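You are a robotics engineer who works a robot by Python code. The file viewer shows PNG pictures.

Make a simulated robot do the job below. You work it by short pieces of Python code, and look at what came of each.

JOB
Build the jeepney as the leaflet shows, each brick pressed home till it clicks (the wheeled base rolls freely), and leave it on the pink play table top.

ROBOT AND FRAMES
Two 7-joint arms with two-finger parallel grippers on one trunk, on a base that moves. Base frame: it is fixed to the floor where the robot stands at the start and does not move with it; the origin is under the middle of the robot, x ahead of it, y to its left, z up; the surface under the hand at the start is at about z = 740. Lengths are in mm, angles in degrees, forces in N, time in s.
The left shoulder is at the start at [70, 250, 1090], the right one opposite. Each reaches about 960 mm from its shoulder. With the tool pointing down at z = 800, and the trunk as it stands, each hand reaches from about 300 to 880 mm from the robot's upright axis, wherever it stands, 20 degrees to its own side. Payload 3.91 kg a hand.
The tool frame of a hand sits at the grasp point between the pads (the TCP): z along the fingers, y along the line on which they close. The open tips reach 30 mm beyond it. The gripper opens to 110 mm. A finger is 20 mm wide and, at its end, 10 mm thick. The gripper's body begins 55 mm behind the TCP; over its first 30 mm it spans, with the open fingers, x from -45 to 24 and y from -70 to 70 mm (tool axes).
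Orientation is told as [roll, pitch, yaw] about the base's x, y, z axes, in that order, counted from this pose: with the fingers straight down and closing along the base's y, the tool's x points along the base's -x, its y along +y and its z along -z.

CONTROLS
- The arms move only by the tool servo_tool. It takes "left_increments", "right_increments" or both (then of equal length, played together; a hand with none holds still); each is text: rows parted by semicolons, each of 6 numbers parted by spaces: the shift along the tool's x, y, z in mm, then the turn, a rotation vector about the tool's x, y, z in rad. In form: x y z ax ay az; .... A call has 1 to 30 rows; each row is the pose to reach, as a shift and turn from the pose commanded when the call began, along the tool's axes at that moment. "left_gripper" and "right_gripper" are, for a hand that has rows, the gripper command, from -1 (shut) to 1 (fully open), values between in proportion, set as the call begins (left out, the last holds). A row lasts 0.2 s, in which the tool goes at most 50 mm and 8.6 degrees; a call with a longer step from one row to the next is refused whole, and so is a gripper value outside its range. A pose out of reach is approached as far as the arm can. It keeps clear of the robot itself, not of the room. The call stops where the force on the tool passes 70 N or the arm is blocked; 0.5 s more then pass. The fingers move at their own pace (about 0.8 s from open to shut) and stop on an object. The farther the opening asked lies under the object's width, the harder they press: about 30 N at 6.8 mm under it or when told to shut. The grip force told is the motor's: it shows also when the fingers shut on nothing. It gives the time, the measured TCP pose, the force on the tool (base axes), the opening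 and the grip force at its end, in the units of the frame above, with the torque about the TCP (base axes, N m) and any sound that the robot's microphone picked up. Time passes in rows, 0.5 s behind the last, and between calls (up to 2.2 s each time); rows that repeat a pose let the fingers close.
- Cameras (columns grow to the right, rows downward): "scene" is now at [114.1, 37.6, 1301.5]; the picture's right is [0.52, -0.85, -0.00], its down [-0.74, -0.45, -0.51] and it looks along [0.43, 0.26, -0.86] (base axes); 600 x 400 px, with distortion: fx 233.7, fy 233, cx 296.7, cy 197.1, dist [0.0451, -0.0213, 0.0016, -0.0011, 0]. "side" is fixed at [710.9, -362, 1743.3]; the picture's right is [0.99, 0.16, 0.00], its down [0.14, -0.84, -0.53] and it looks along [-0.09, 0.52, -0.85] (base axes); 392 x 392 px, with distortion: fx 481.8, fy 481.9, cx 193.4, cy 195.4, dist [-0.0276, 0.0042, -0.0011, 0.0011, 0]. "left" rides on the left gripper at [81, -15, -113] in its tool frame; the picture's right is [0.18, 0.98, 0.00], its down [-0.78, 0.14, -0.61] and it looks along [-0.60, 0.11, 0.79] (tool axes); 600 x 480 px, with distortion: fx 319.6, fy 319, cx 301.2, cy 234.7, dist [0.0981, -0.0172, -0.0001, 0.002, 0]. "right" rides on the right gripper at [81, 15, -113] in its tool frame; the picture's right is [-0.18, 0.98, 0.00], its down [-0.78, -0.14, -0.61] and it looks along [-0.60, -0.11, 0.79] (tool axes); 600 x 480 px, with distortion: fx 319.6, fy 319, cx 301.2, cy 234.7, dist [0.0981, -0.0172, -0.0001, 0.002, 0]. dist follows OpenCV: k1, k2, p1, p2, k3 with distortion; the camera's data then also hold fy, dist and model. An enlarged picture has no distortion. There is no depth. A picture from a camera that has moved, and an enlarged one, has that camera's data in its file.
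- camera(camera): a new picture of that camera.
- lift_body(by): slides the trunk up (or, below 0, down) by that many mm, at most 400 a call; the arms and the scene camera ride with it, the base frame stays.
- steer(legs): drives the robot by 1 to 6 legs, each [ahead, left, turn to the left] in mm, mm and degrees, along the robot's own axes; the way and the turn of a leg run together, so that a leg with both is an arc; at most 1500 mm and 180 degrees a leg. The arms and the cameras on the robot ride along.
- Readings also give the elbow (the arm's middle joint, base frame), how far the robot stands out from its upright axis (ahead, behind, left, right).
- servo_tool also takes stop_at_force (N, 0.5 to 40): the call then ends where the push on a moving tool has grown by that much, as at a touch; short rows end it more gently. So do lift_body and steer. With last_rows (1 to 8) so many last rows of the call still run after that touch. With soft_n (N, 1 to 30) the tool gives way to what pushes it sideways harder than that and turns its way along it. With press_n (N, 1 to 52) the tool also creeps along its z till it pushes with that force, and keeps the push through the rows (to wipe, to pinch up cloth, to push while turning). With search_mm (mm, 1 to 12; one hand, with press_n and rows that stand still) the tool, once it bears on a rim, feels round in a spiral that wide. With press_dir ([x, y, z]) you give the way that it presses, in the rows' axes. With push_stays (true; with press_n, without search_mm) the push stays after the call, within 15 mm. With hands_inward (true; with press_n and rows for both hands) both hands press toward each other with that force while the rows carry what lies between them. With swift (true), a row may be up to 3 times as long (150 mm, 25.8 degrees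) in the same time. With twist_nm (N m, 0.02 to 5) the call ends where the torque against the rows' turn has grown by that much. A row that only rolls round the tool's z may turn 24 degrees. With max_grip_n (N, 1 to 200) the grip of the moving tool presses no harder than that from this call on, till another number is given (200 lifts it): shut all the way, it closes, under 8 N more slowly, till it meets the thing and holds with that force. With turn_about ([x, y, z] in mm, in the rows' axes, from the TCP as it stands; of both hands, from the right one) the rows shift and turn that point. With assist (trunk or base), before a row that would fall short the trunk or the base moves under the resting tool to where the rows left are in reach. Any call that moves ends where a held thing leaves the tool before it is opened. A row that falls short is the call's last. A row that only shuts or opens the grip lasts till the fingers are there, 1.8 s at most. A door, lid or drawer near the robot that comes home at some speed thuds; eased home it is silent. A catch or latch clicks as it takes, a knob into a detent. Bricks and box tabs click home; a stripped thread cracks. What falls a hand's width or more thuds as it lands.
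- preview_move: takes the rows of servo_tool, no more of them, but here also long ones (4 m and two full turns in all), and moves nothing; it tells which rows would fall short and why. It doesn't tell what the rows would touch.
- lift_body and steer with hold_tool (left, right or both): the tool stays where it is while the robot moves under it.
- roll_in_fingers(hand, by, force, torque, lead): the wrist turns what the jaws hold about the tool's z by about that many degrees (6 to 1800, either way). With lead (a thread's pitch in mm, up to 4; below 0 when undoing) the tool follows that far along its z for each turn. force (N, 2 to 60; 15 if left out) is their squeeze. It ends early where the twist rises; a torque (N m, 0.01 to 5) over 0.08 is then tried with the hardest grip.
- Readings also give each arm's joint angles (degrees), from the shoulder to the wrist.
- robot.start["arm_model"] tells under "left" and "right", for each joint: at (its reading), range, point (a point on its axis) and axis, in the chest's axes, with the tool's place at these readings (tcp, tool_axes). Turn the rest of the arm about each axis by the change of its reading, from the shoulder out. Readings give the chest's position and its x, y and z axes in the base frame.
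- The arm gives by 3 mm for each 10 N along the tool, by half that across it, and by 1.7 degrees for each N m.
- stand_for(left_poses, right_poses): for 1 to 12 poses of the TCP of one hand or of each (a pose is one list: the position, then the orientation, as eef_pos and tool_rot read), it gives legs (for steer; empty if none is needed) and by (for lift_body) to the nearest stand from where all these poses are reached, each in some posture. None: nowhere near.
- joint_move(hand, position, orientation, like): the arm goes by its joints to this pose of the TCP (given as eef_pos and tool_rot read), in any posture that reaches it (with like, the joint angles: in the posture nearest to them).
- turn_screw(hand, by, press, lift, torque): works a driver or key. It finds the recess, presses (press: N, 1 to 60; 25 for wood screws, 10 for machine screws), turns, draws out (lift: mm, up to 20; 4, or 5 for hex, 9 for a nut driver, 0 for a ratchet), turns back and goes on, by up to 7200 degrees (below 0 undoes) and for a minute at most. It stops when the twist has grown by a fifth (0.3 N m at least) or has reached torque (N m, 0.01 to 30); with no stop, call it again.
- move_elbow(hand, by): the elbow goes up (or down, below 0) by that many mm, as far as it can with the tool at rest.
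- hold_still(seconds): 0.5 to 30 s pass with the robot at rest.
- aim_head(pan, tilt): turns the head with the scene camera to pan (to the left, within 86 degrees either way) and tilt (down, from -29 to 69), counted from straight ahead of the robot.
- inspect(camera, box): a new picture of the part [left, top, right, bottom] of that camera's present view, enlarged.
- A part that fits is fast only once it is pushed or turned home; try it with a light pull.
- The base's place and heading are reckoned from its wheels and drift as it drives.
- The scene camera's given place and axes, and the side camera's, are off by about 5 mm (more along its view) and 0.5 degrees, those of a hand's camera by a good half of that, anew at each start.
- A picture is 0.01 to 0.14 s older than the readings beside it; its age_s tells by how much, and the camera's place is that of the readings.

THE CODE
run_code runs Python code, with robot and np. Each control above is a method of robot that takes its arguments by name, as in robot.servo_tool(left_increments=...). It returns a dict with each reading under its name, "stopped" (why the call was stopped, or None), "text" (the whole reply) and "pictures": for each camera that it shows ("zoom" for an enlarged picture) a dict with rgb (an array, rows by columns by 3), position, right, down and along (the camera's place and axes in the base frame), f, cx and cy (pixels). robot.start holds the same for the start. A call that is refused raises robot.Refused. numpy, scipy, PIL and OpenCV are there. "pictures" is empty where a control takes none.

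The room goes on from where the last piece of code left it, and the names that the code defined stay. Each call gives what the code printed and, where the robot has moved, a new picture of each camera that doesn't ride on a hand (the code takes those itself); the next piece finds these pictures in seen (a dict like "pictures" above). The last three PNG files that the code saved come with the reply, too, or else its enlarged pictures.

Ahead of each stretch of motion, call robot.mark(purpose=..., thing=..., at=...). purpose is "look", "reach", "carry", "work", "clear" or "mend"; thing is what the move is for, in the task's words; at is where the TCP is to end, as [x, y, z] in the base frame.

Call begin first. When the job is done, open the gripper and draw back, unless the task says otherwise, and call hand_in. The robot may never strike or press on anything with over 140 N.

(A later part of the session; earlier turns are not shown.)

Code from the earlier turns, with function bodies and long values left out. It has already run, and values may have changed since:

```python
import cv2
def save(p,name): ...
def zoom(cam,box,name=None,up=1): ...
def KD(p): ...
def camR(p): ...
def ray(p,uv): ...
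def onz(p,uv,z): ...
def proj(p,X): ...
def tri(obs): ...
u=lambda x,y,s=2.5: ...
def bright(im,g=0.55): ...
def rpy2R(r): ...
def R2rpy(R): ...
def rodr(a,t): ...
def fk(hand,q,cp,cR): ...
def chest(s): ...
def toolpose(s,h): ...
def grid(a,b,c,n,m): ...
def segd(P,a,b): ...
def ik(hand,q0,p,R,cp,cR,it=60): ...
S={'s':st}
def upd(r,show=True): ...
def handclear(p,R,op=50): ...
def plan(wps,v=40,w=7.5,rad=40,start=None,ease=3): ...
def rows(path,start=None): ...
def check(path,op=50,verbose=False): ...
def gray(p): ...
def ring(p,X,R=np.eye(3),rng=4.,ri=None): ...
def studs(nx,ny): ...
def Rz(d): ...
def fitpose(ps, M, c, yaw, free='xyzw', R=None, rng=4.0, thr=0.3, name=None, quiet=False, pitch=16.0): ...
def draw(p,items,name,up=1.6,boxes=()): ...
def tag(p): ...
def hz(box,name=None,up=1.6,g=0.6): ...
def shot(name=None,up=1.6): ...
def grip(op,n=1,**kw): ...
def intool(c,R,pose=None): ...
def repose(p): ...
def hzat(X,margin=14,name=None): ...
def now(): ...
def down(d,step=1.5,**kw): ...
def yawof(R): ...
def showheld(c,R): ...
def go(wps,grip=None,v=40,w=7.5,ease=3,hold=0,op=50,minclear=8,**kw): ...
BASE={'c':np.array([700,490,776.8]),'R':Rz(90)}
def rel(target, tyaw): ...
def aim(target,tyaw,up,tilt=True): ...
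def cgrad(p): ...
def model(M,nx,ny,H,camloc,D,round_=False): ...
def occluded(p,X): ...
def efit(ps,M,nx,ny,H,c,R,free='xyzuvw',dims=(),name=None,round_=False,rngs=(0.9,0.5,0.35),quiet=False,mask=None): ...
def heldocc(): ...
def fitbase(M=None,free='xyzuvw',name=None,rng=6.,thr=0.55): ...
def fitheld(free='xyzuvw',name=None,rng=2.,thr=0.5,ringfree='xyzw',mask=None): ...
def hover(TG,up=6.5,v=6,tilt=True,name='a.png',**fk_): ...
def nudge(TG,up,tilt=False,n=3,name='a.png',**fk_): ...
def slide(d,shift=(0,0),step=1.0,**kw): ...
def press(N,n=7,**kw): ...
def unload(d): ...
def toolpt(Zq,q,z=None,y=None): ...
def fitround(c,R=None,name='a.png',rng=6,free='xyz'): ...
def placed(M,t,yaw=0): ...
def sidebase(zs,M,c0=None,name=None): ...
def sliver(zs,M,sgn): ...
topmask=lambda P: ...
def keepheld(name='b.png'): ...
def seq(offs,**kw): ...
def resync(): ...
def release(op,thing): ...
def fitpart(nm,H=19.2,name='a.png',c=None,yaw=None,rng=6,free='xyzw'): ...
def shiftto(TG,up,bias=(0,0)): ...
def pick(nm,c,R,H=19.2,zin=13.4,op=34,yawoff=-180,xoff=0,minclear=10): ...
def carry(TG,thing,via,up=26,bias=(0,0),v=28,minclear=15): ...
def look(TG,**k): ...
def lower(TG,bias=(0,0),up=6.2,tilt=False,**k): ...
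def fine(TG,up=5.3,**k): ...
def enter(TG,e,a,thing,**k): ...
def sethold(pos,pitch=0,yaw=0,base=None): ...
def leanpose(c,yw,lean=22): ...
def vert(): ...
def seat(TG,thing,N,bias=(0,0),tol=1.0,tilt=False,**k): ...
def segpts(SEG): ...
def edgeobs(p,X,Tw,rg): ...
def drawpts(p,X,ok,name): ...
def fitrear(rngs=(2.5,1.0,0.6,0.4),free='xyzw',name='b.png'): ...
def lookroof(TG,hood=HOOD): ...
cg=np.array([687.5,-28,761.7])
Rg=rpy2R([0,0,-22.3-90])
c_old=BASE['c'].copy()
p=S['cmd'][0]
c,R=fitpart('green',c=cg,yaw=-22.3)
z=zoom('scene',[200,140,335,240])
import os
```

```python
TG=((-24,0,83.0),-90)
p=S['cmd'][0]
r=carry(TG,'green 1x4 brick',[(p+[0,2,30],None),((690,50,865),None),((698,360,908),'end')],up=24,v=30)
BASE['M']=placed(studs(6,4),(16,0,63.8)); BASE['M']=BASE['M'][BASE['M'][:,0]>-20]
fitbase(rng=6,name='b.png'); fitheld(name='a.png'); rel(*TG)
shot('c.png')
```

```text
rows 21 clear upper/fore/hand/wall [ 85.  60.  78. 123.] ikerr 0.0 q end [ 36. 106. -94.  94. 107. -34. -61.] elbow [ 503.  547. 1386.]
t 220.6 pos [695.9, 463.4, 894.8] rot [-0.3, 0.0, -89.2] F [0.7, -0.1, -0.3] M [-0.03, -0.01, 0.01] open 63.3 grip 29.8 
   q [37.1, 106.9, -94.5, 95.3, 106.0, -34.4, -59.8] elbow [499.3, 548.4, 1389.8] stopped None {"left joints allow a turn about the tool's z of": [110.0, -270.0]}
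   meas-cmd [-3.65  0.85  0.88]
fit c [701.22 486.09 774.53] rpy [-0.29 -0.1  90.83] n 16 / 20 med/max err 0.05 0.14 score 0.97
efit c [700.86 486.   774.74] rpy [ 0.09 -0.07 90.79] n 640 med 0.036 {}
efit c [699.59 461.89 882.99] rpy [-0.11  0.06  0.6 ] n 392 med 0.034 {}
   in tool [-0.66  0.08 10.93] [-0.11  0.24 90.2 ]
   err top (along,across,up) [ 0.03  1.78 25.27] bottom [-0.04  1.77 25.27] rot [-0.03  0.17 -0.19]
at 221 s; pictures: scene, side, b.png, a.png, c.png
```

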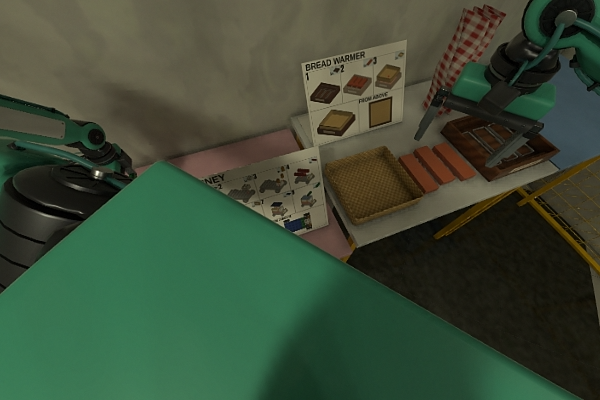

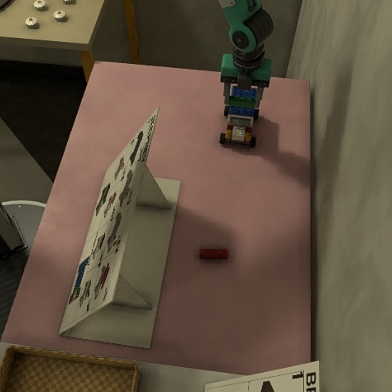

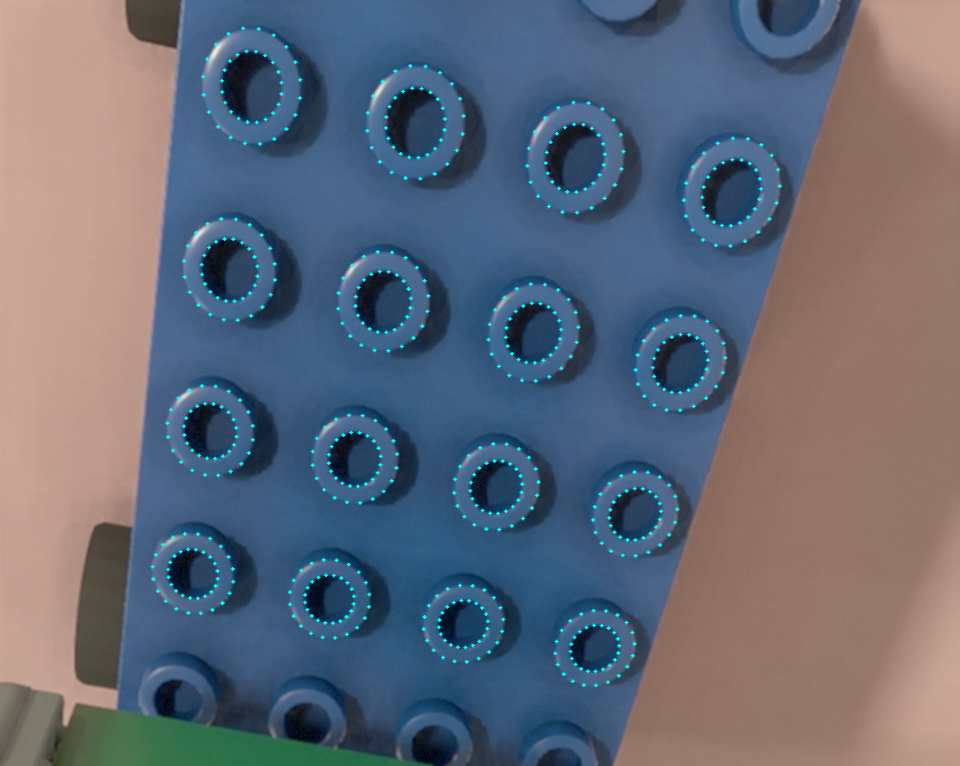

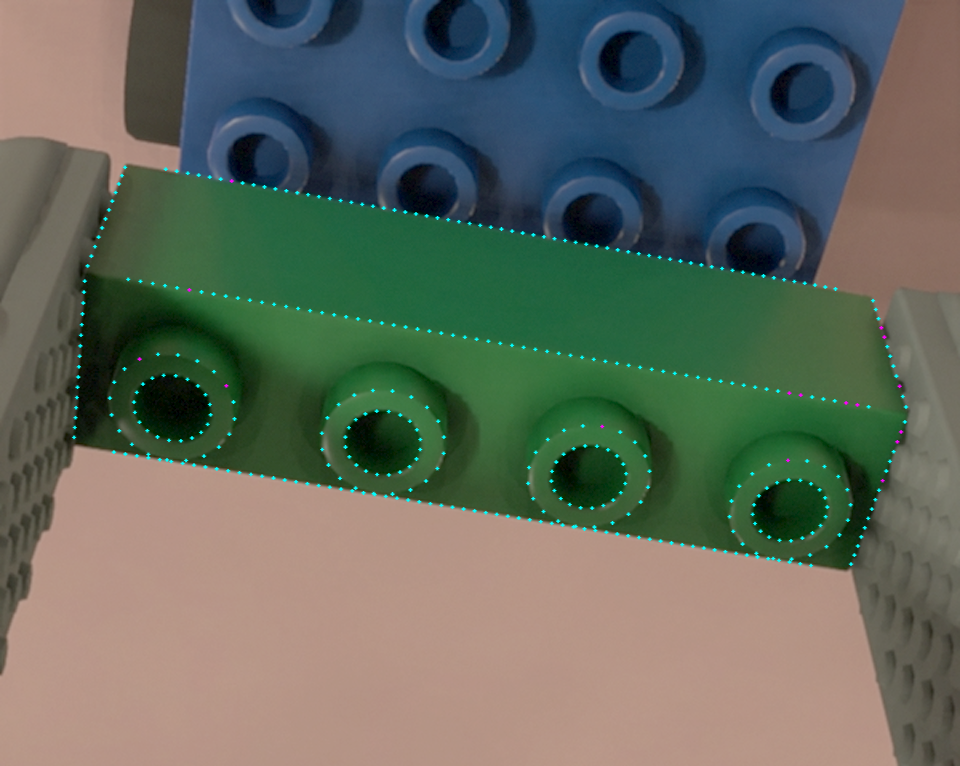

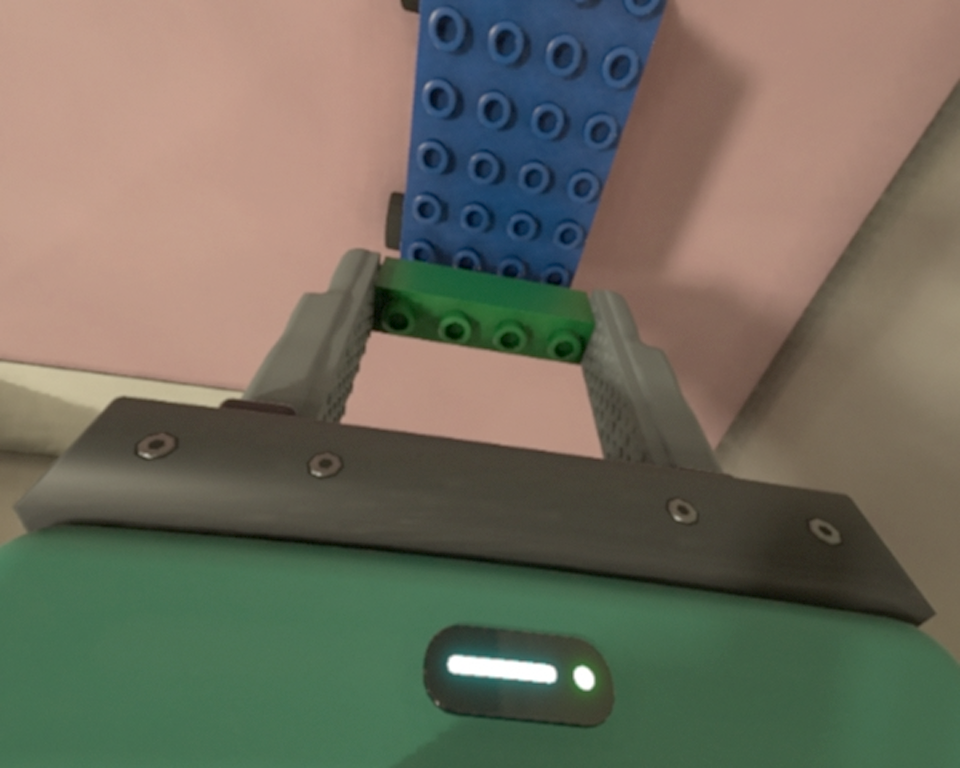

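```python
BASE['M']=BASE['M'][BASE['M'][:,0]<50]
e,a=lower(TG)
```

```text
rows 6 clear upper/fore/hand/wall [326. 190. 162. 121.] ikerr 0.0 q end [ 37. 104. -96.  92. 107. -33. -61.] elbow [ 511.  544. 1372.]
t 222.1 pos [699.0, 464.2, 874.8] rot [-0.2, 0.0, -89.2] F [-0.2, 0.8, -0.2] M [0.03, 0.01, -0.01] open 63.3 grip 30.5 
   q [36.8, 104.4, -95.9, 93.0, 106.7, -32.8, -60.4] elbow [508.3, 541.7, 1374.1] stopped None {"left joints allow a turn about the tool's z of": [110.0, -240.0]}
   meas-cmd [-2.3   1.64 -0.04]
fit c [699.55 485.51 774.65] rpy [-0.03 -0.09 90.71] n 16 / 16 med/max err 0.06 0.13 score 0.97
efit c [699.61 485.45 774.88] rpy [-0.02 -0.09 90.74] n 639 med 0.040 {}
efit c [701.35 461.91 863.89] rpy [-0.08 -0.19  0.67] n 396 med 0.029 {}
   in tool [-0.66  0.08 10.96] [-0.08  0.39 90.13]
   err top (along,across,up) [ 0.58 -1.47  6.05] bottom [ 0.51 -1.54  6.05] rot [-0.17  0.17 -0.07]
at 222 s; pictures: scene, side, b.png, a.png
```

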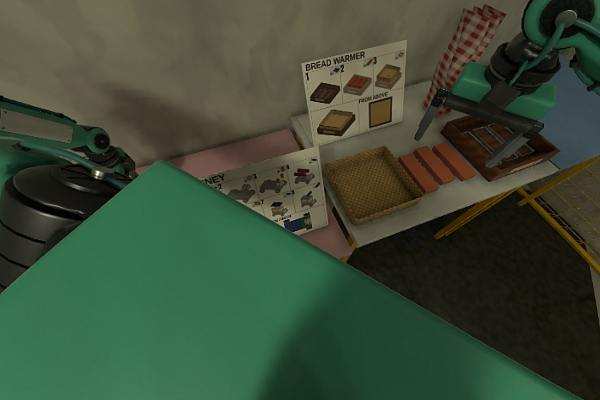

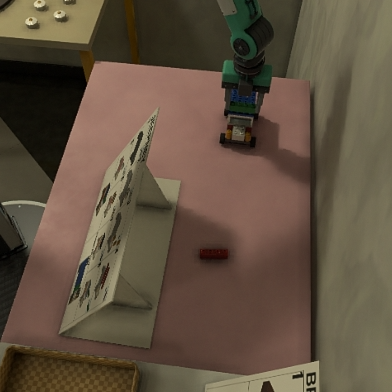

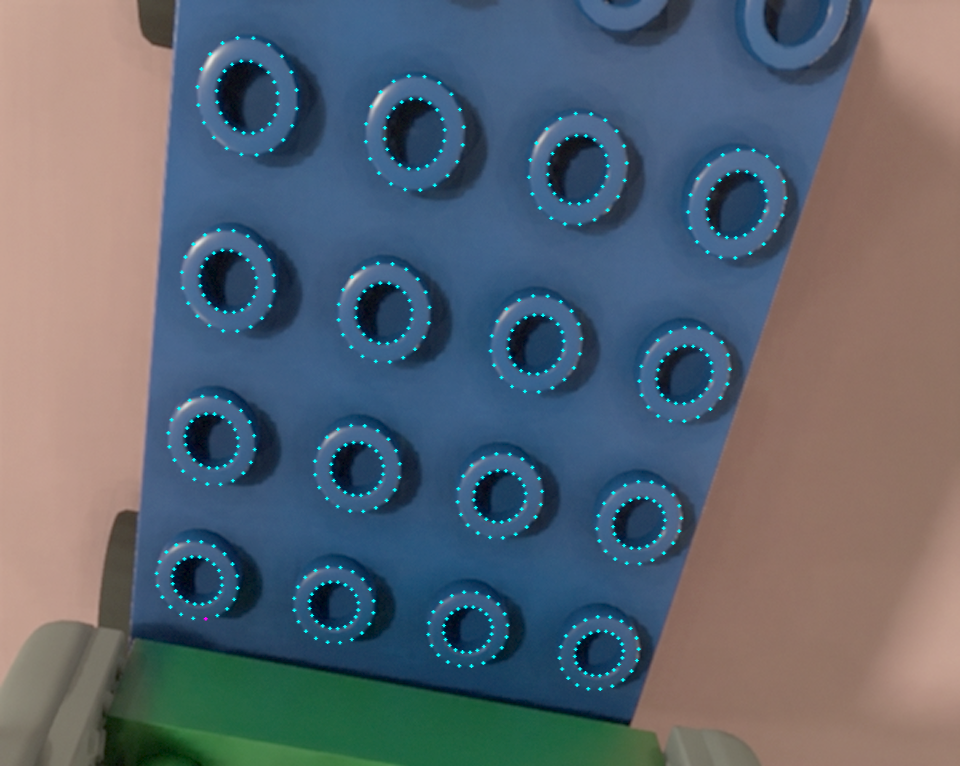

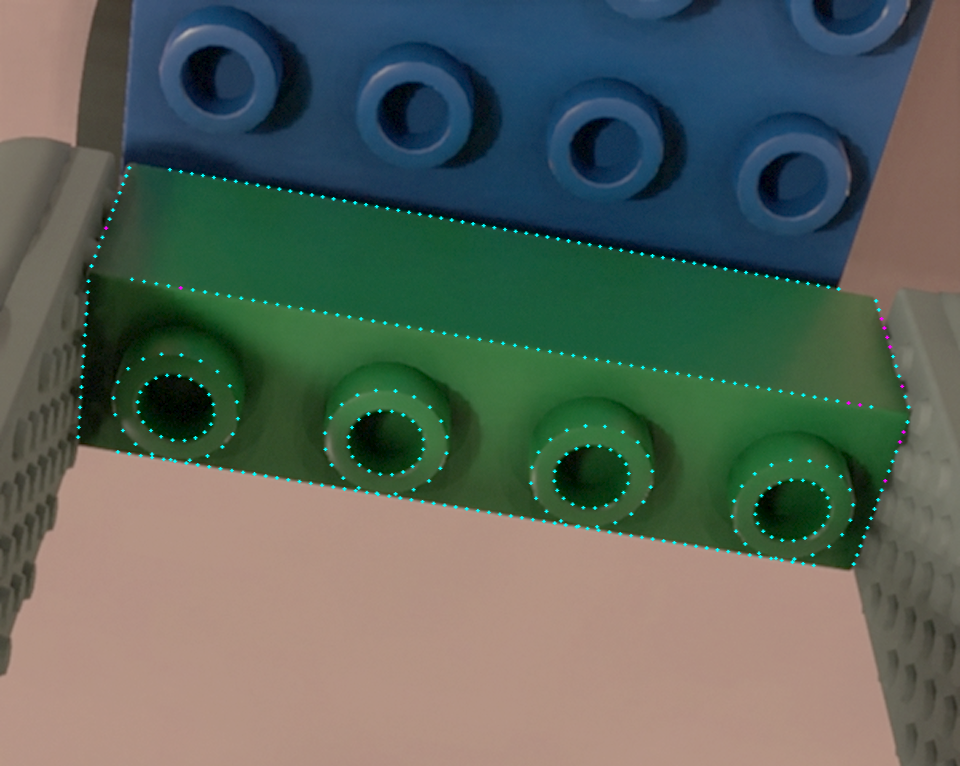

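```python
e,a=fine(TG)
if np.hypot(e[0],e[1])<1.2:
    e,a=enter(TG,e,a,'green 1x4 brick')
```

```text
t 222.7 pos [695.9, 462.0, 873.4] rot [-0.2, 0.0, -89.2] F [0.2, 0.5, 0.2] M [0.01, 0.01, -0.03] open 63.3 grip 30.0 
   q [36.6, 104.3, -95.9, 93.2, 106.3, -32.4, -59.9] elbow [506.8, 544.1, 1377.4] stopped None {"left joints allow a turn about the tool's z of": [110.0, -270.0]}
fit c [700.15 485.85 775.74] rpy [-0.34 -0.1  90.81] n 16 / 16 med/max err 0.06 0.13 score 0.97
efit c [699.83 485.74 775.95] rpy [-0.   -0.07 90.78] n 637 med 0.041 {}
efit c [699.89 461.3  863.15] rpy [-0.1  -0.07  0.6 ] n 394 med 0.030 {}
   in tool [-0.67  0.09 10.94] [-0.1   0.27 90.2 ]
   err top (along,across,up) [-0.34  0.27  4.23] bottom [-0.4   0.24  4.23] rot [-0.06  0.17 -0.18]
t 224.7 pos [698.8, 462.5, 872.7] rot [-0.2, 0.0, -89.2] F [-1.7, 0.0, 1.3] M [0.02, 0.01, -0.01] open 63.3 grip 29.8 
   q [36.6, 104.1, -96.0, 92.8, 106.6, -32.4, -60.2] elbow [507.6, 545.0, 1376.3] stopped stopped in row 7 (left hand): the force on the tool changed by as much as was asked; the commanded pose now lies on the row's line, as far along as the tool got {"left joints allow a turn about the tool's z of": [110.0, -270.0], 'stopped in row 7 (left hand)': "the force on the tool changed by as much as was asked; the commanded pose now lies on the row's line, as far along as the tool got"}
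   moved [ 2.9  0.5 -0.7] []
fit c [699.94 485.97 776.48] rpy [-0.13  0.03 90.38] n 16 / 16 med/max err 0.08 0.12 score 0.97
efit c [699.82 486.05 776.68] rpy [ 0.02 -0.09 90.38] n 638 med 0.042 {}
efit c [700.09 461.57 862.41] rpy [-0.11 -0.11  0.62] n 396 med 0.032 {}
   in tool [-0.7   0.09 10.98] [-0.11  0.31 90.18]
   err top (along,across,up) [-0.34 -0.08  2.77] bottom [-0.42 -0.13  2.77] rot [-0.12  0.21  0.24]
at 225 s; pictures: scene, side, b.png, a.png
```

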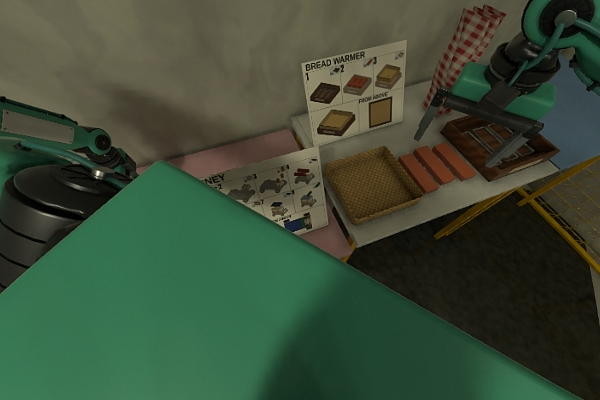

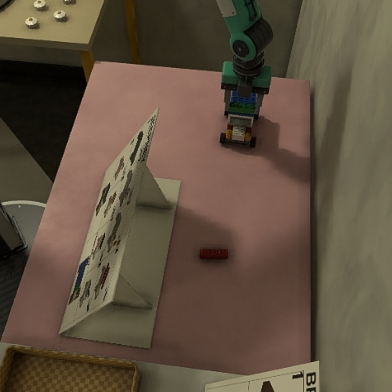

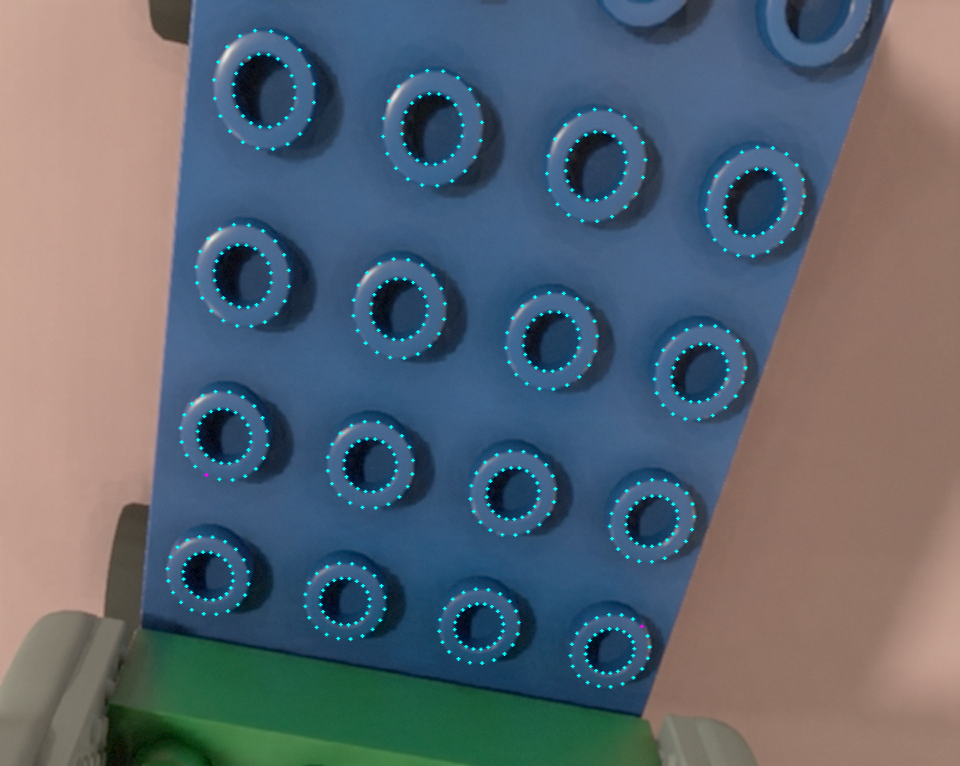

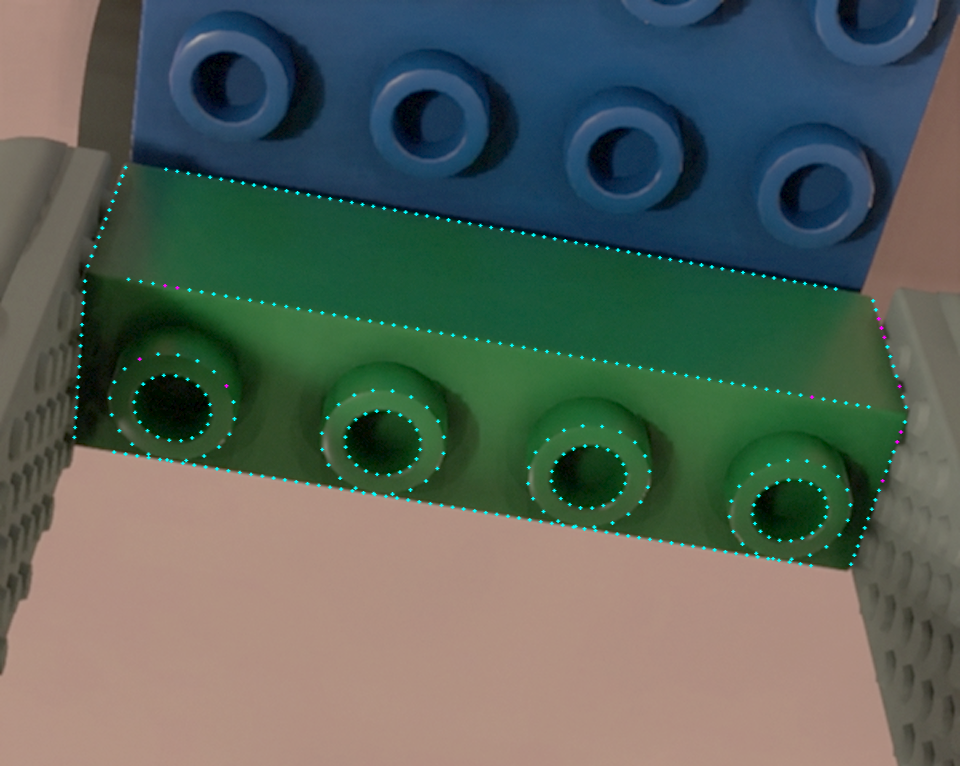

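```python
r=press(26,7,**vert()); print('heard',r.get('heard')); look(TG)
zoom('side',[205,80,275,150],'c.png',2.5)
```

```text
t 226.2 pos [699.3, 463.0, 869.2] rot [-0.1, 0.2, -89.2] F [-1.2, -0.2, 26.0] M [-0.01, 0.14, -0.07] open 63.3 grip 29.9 
   q [36.6, 103.2, -96.4, 91.7, 107.4, -32.0, -61.0] elbow [512.6, 541.2, 1369.1] stopped None {'left_mean force': [-1.92, 0.01, 18.57], 'right_mean force': [-0.1, 0.0, -0.11], "left joints allow a turn about the tool's z of": [110.0, -240.0], 'heard': 'click'}
   moved [ 0.5  0.5 -3.5]
heard click
fit c [700.08 486.48 776.09] rpy [-0.24 -0.35 90.4 ] n 16 / 16 med/max err 0.05 0.14 score 0.97
efit c [699.87 486.49 776.31] rpy [ 0.01 -0.4  90.38] n 639 med 0.045 {}
efit c [700.12 461.61 858.91] rpy [ 0.01 -0.26  0.65] n 394 med 0.038 {}
   in tool [-0.7   0.1  10.99] [-0.19  0.36 90.15]
   err top (along,across,up) [-0.3  -0.07 -0.23] bottom [-0.46 -0.18 -0.23] rot [-0.26  0.39  0.27]
at 226 s; pictures: scene, side, b.png, a.png, c.png
```

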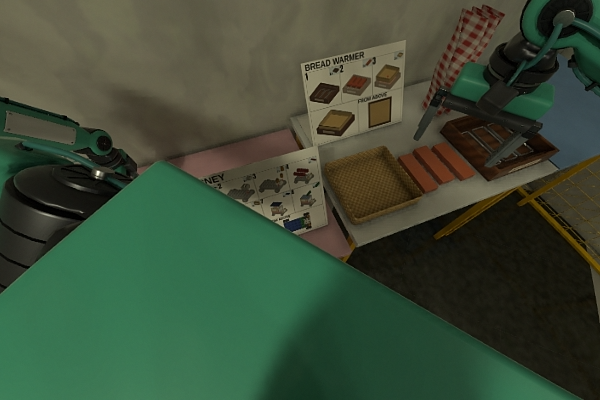

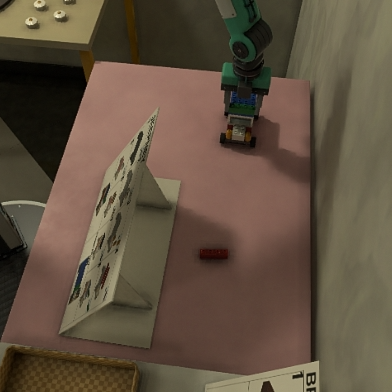

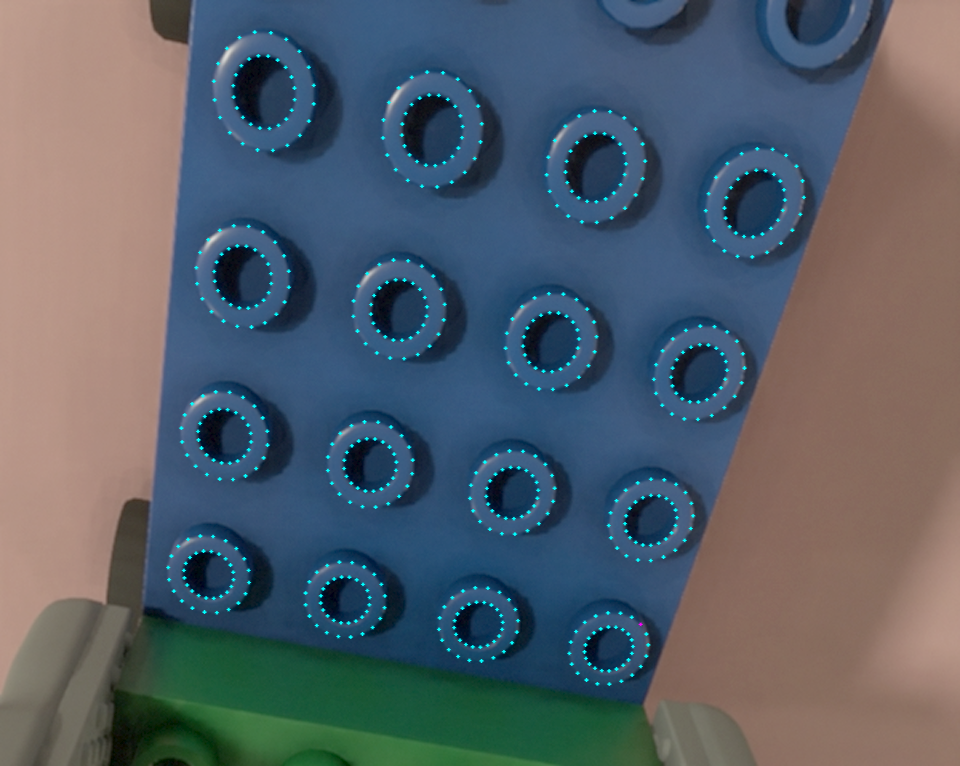

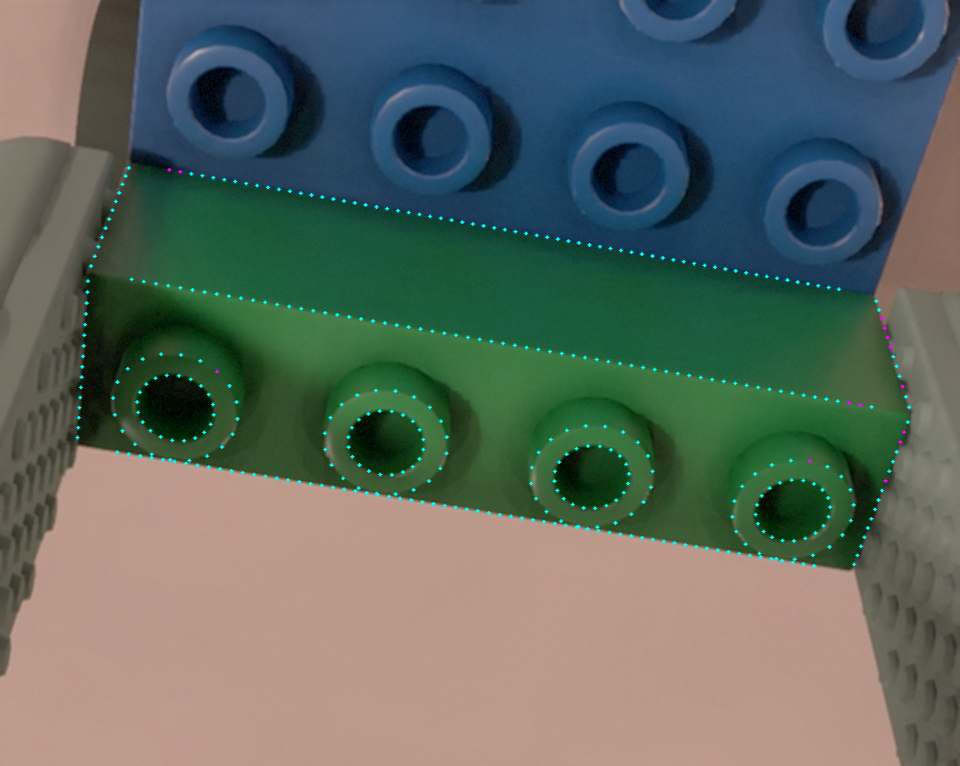

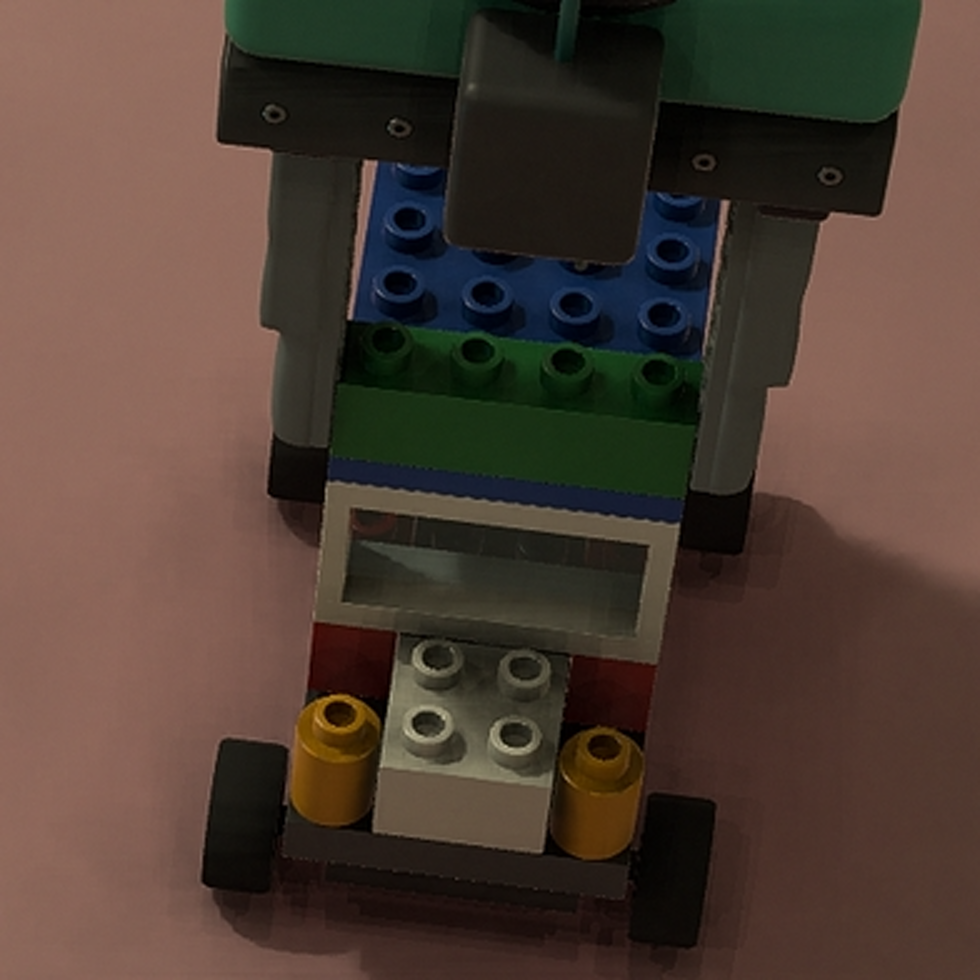

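```python
release(110,'green 1x4 brick')
p=S['cmd'][0]; end=np.array([650.,480.,1010.])
robot.mark(purpose='clear',thing='jeepney',at=end.tolist())
go([(p+[0,0,45],None),(end,None)],v=18,op=110,minclear=20)
zoom('side',[205,80,275,150],'c.png',2.5)
hzat(BASE['c']+np.array([[x,y,z] for x in(-50,50) for y in (-75,75) for z in (-36,85)]),10,'a.png')
shot('b.png')
```

```text
t 227.0 pos [699.0, 462.8, 869.5] rot [-0.2, 0.1, -89.2] F [-0.9, 0.0, -1.4] M [-0.05, -0.02, -0.01] open 63.3 grip 29.7 
   q [36.3, 103.8, -96.1, 92.8, 106.6, -32.0, -60.1] elbow [509.0, 543.9, 1373.4] stopped None {"left joints allow a turn about the tool's z of": [110.0, -270.0]}
t 228.0 pos [696.8, 463.4, 869.8] rot [-0.1, 0.0, -89.1] F [-0.4, -0.5, 0.0] M [-0.01, -0.01, -0.02] open 109.9 grip 0.1 
   q [36.4, 104.0, -96.2, 92.8, 107.0, -31.8, -60.4] elbow [507.2, 543.0, 1374.8] stopped None {'left_mean force': [0.06, -0.19, -0.54], 'right_mean force': [-0.08, 0.07, -0.01], "left joints allow a turn about the tool's z of": [110.0, -270.0]}
   resync [-1.93  0.33 -1.09]
rows 11 clear upper/fore/hand/wall [325. 187. 152. 119.] ikerr 0.0 q end [ 38. 124. -90. 109. 108. -41. -62.] elbow [ 421.  575. 1475.]
t 230.7 pos [649.5, 479.3, 1012.1] rot [0.0, -0.1, -89.2] F [-0.2, -0.3, 0.7] M [0.02, 0.03, -0.03] open 109.9 grip 0.1 
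   q [38.0, 124.6, -89.7, 109.1, 108.9, -40.8, -63.0] elbow [417.8, 571.4, 1478.8] stopped None {"left joints allow a turn about the tool's z of": [110.0, -270.0]}
   meas-cmd [-0.5 -0.7  2.1]
at 231 s; pictures: scene, side, c.png, a.png, b.png
```

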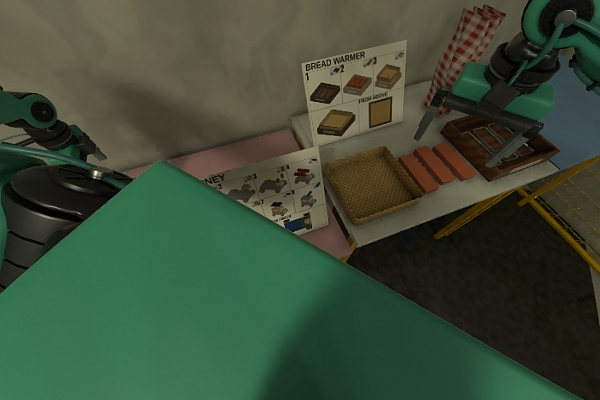

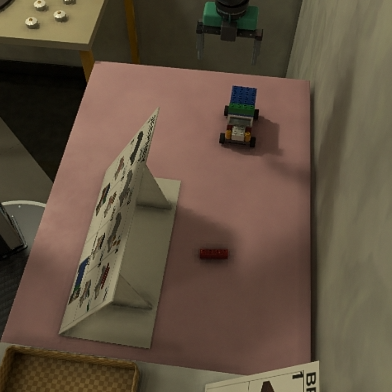

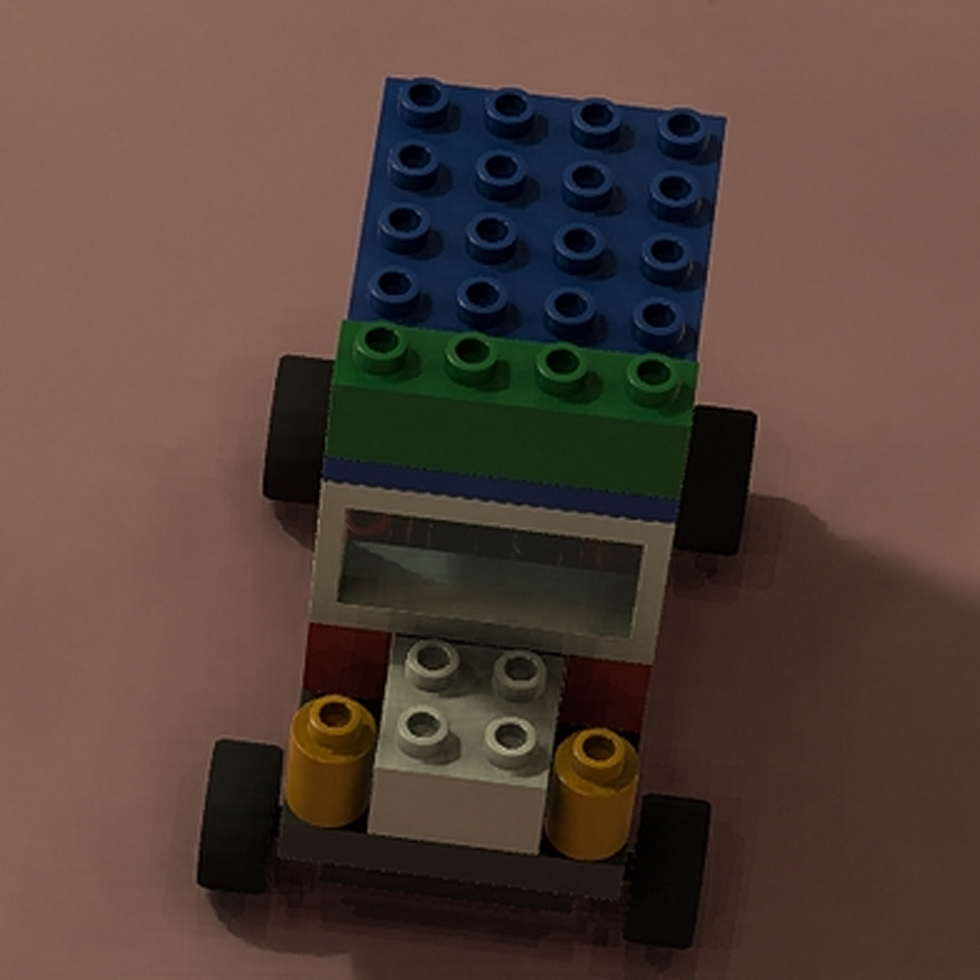

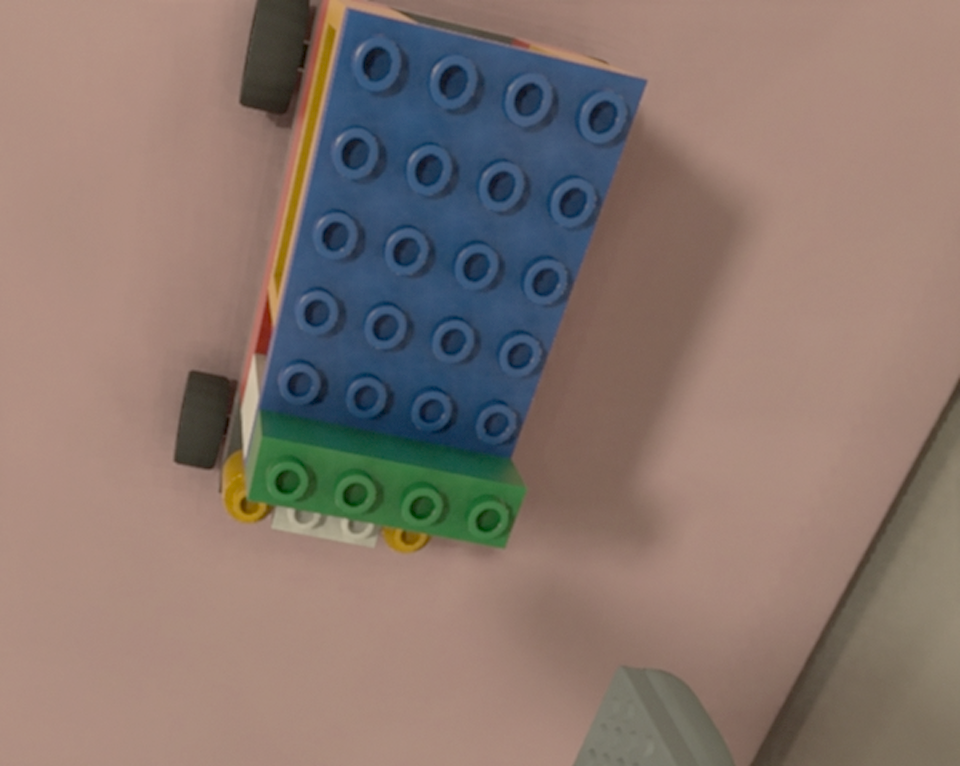

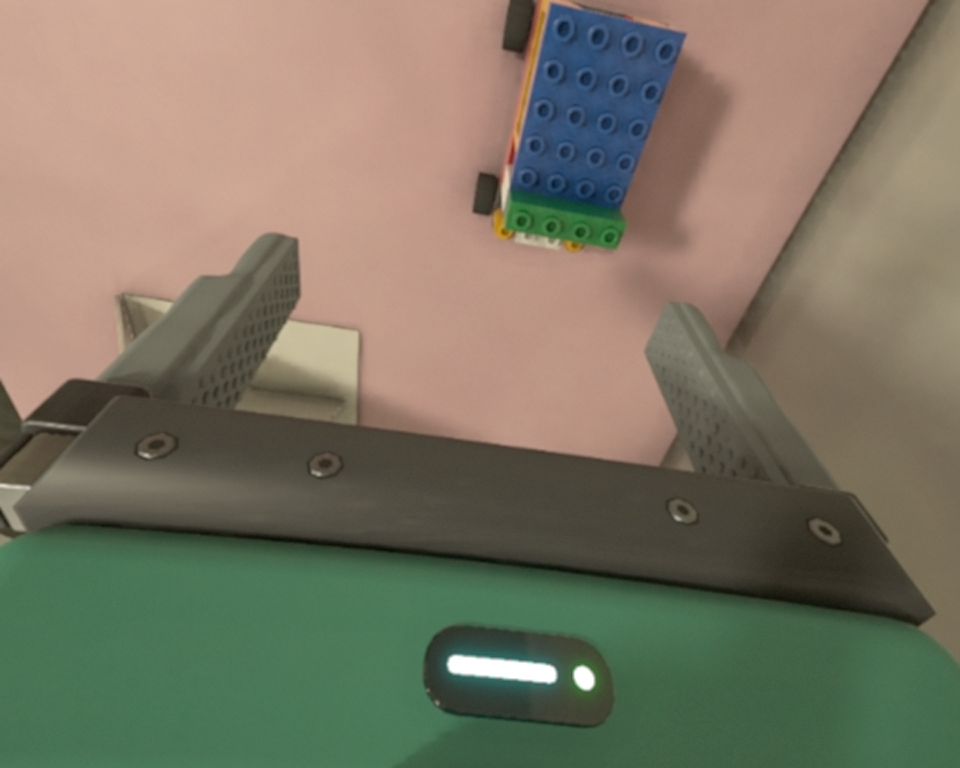

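Request:
hand_in()

```text
Handed in.
```

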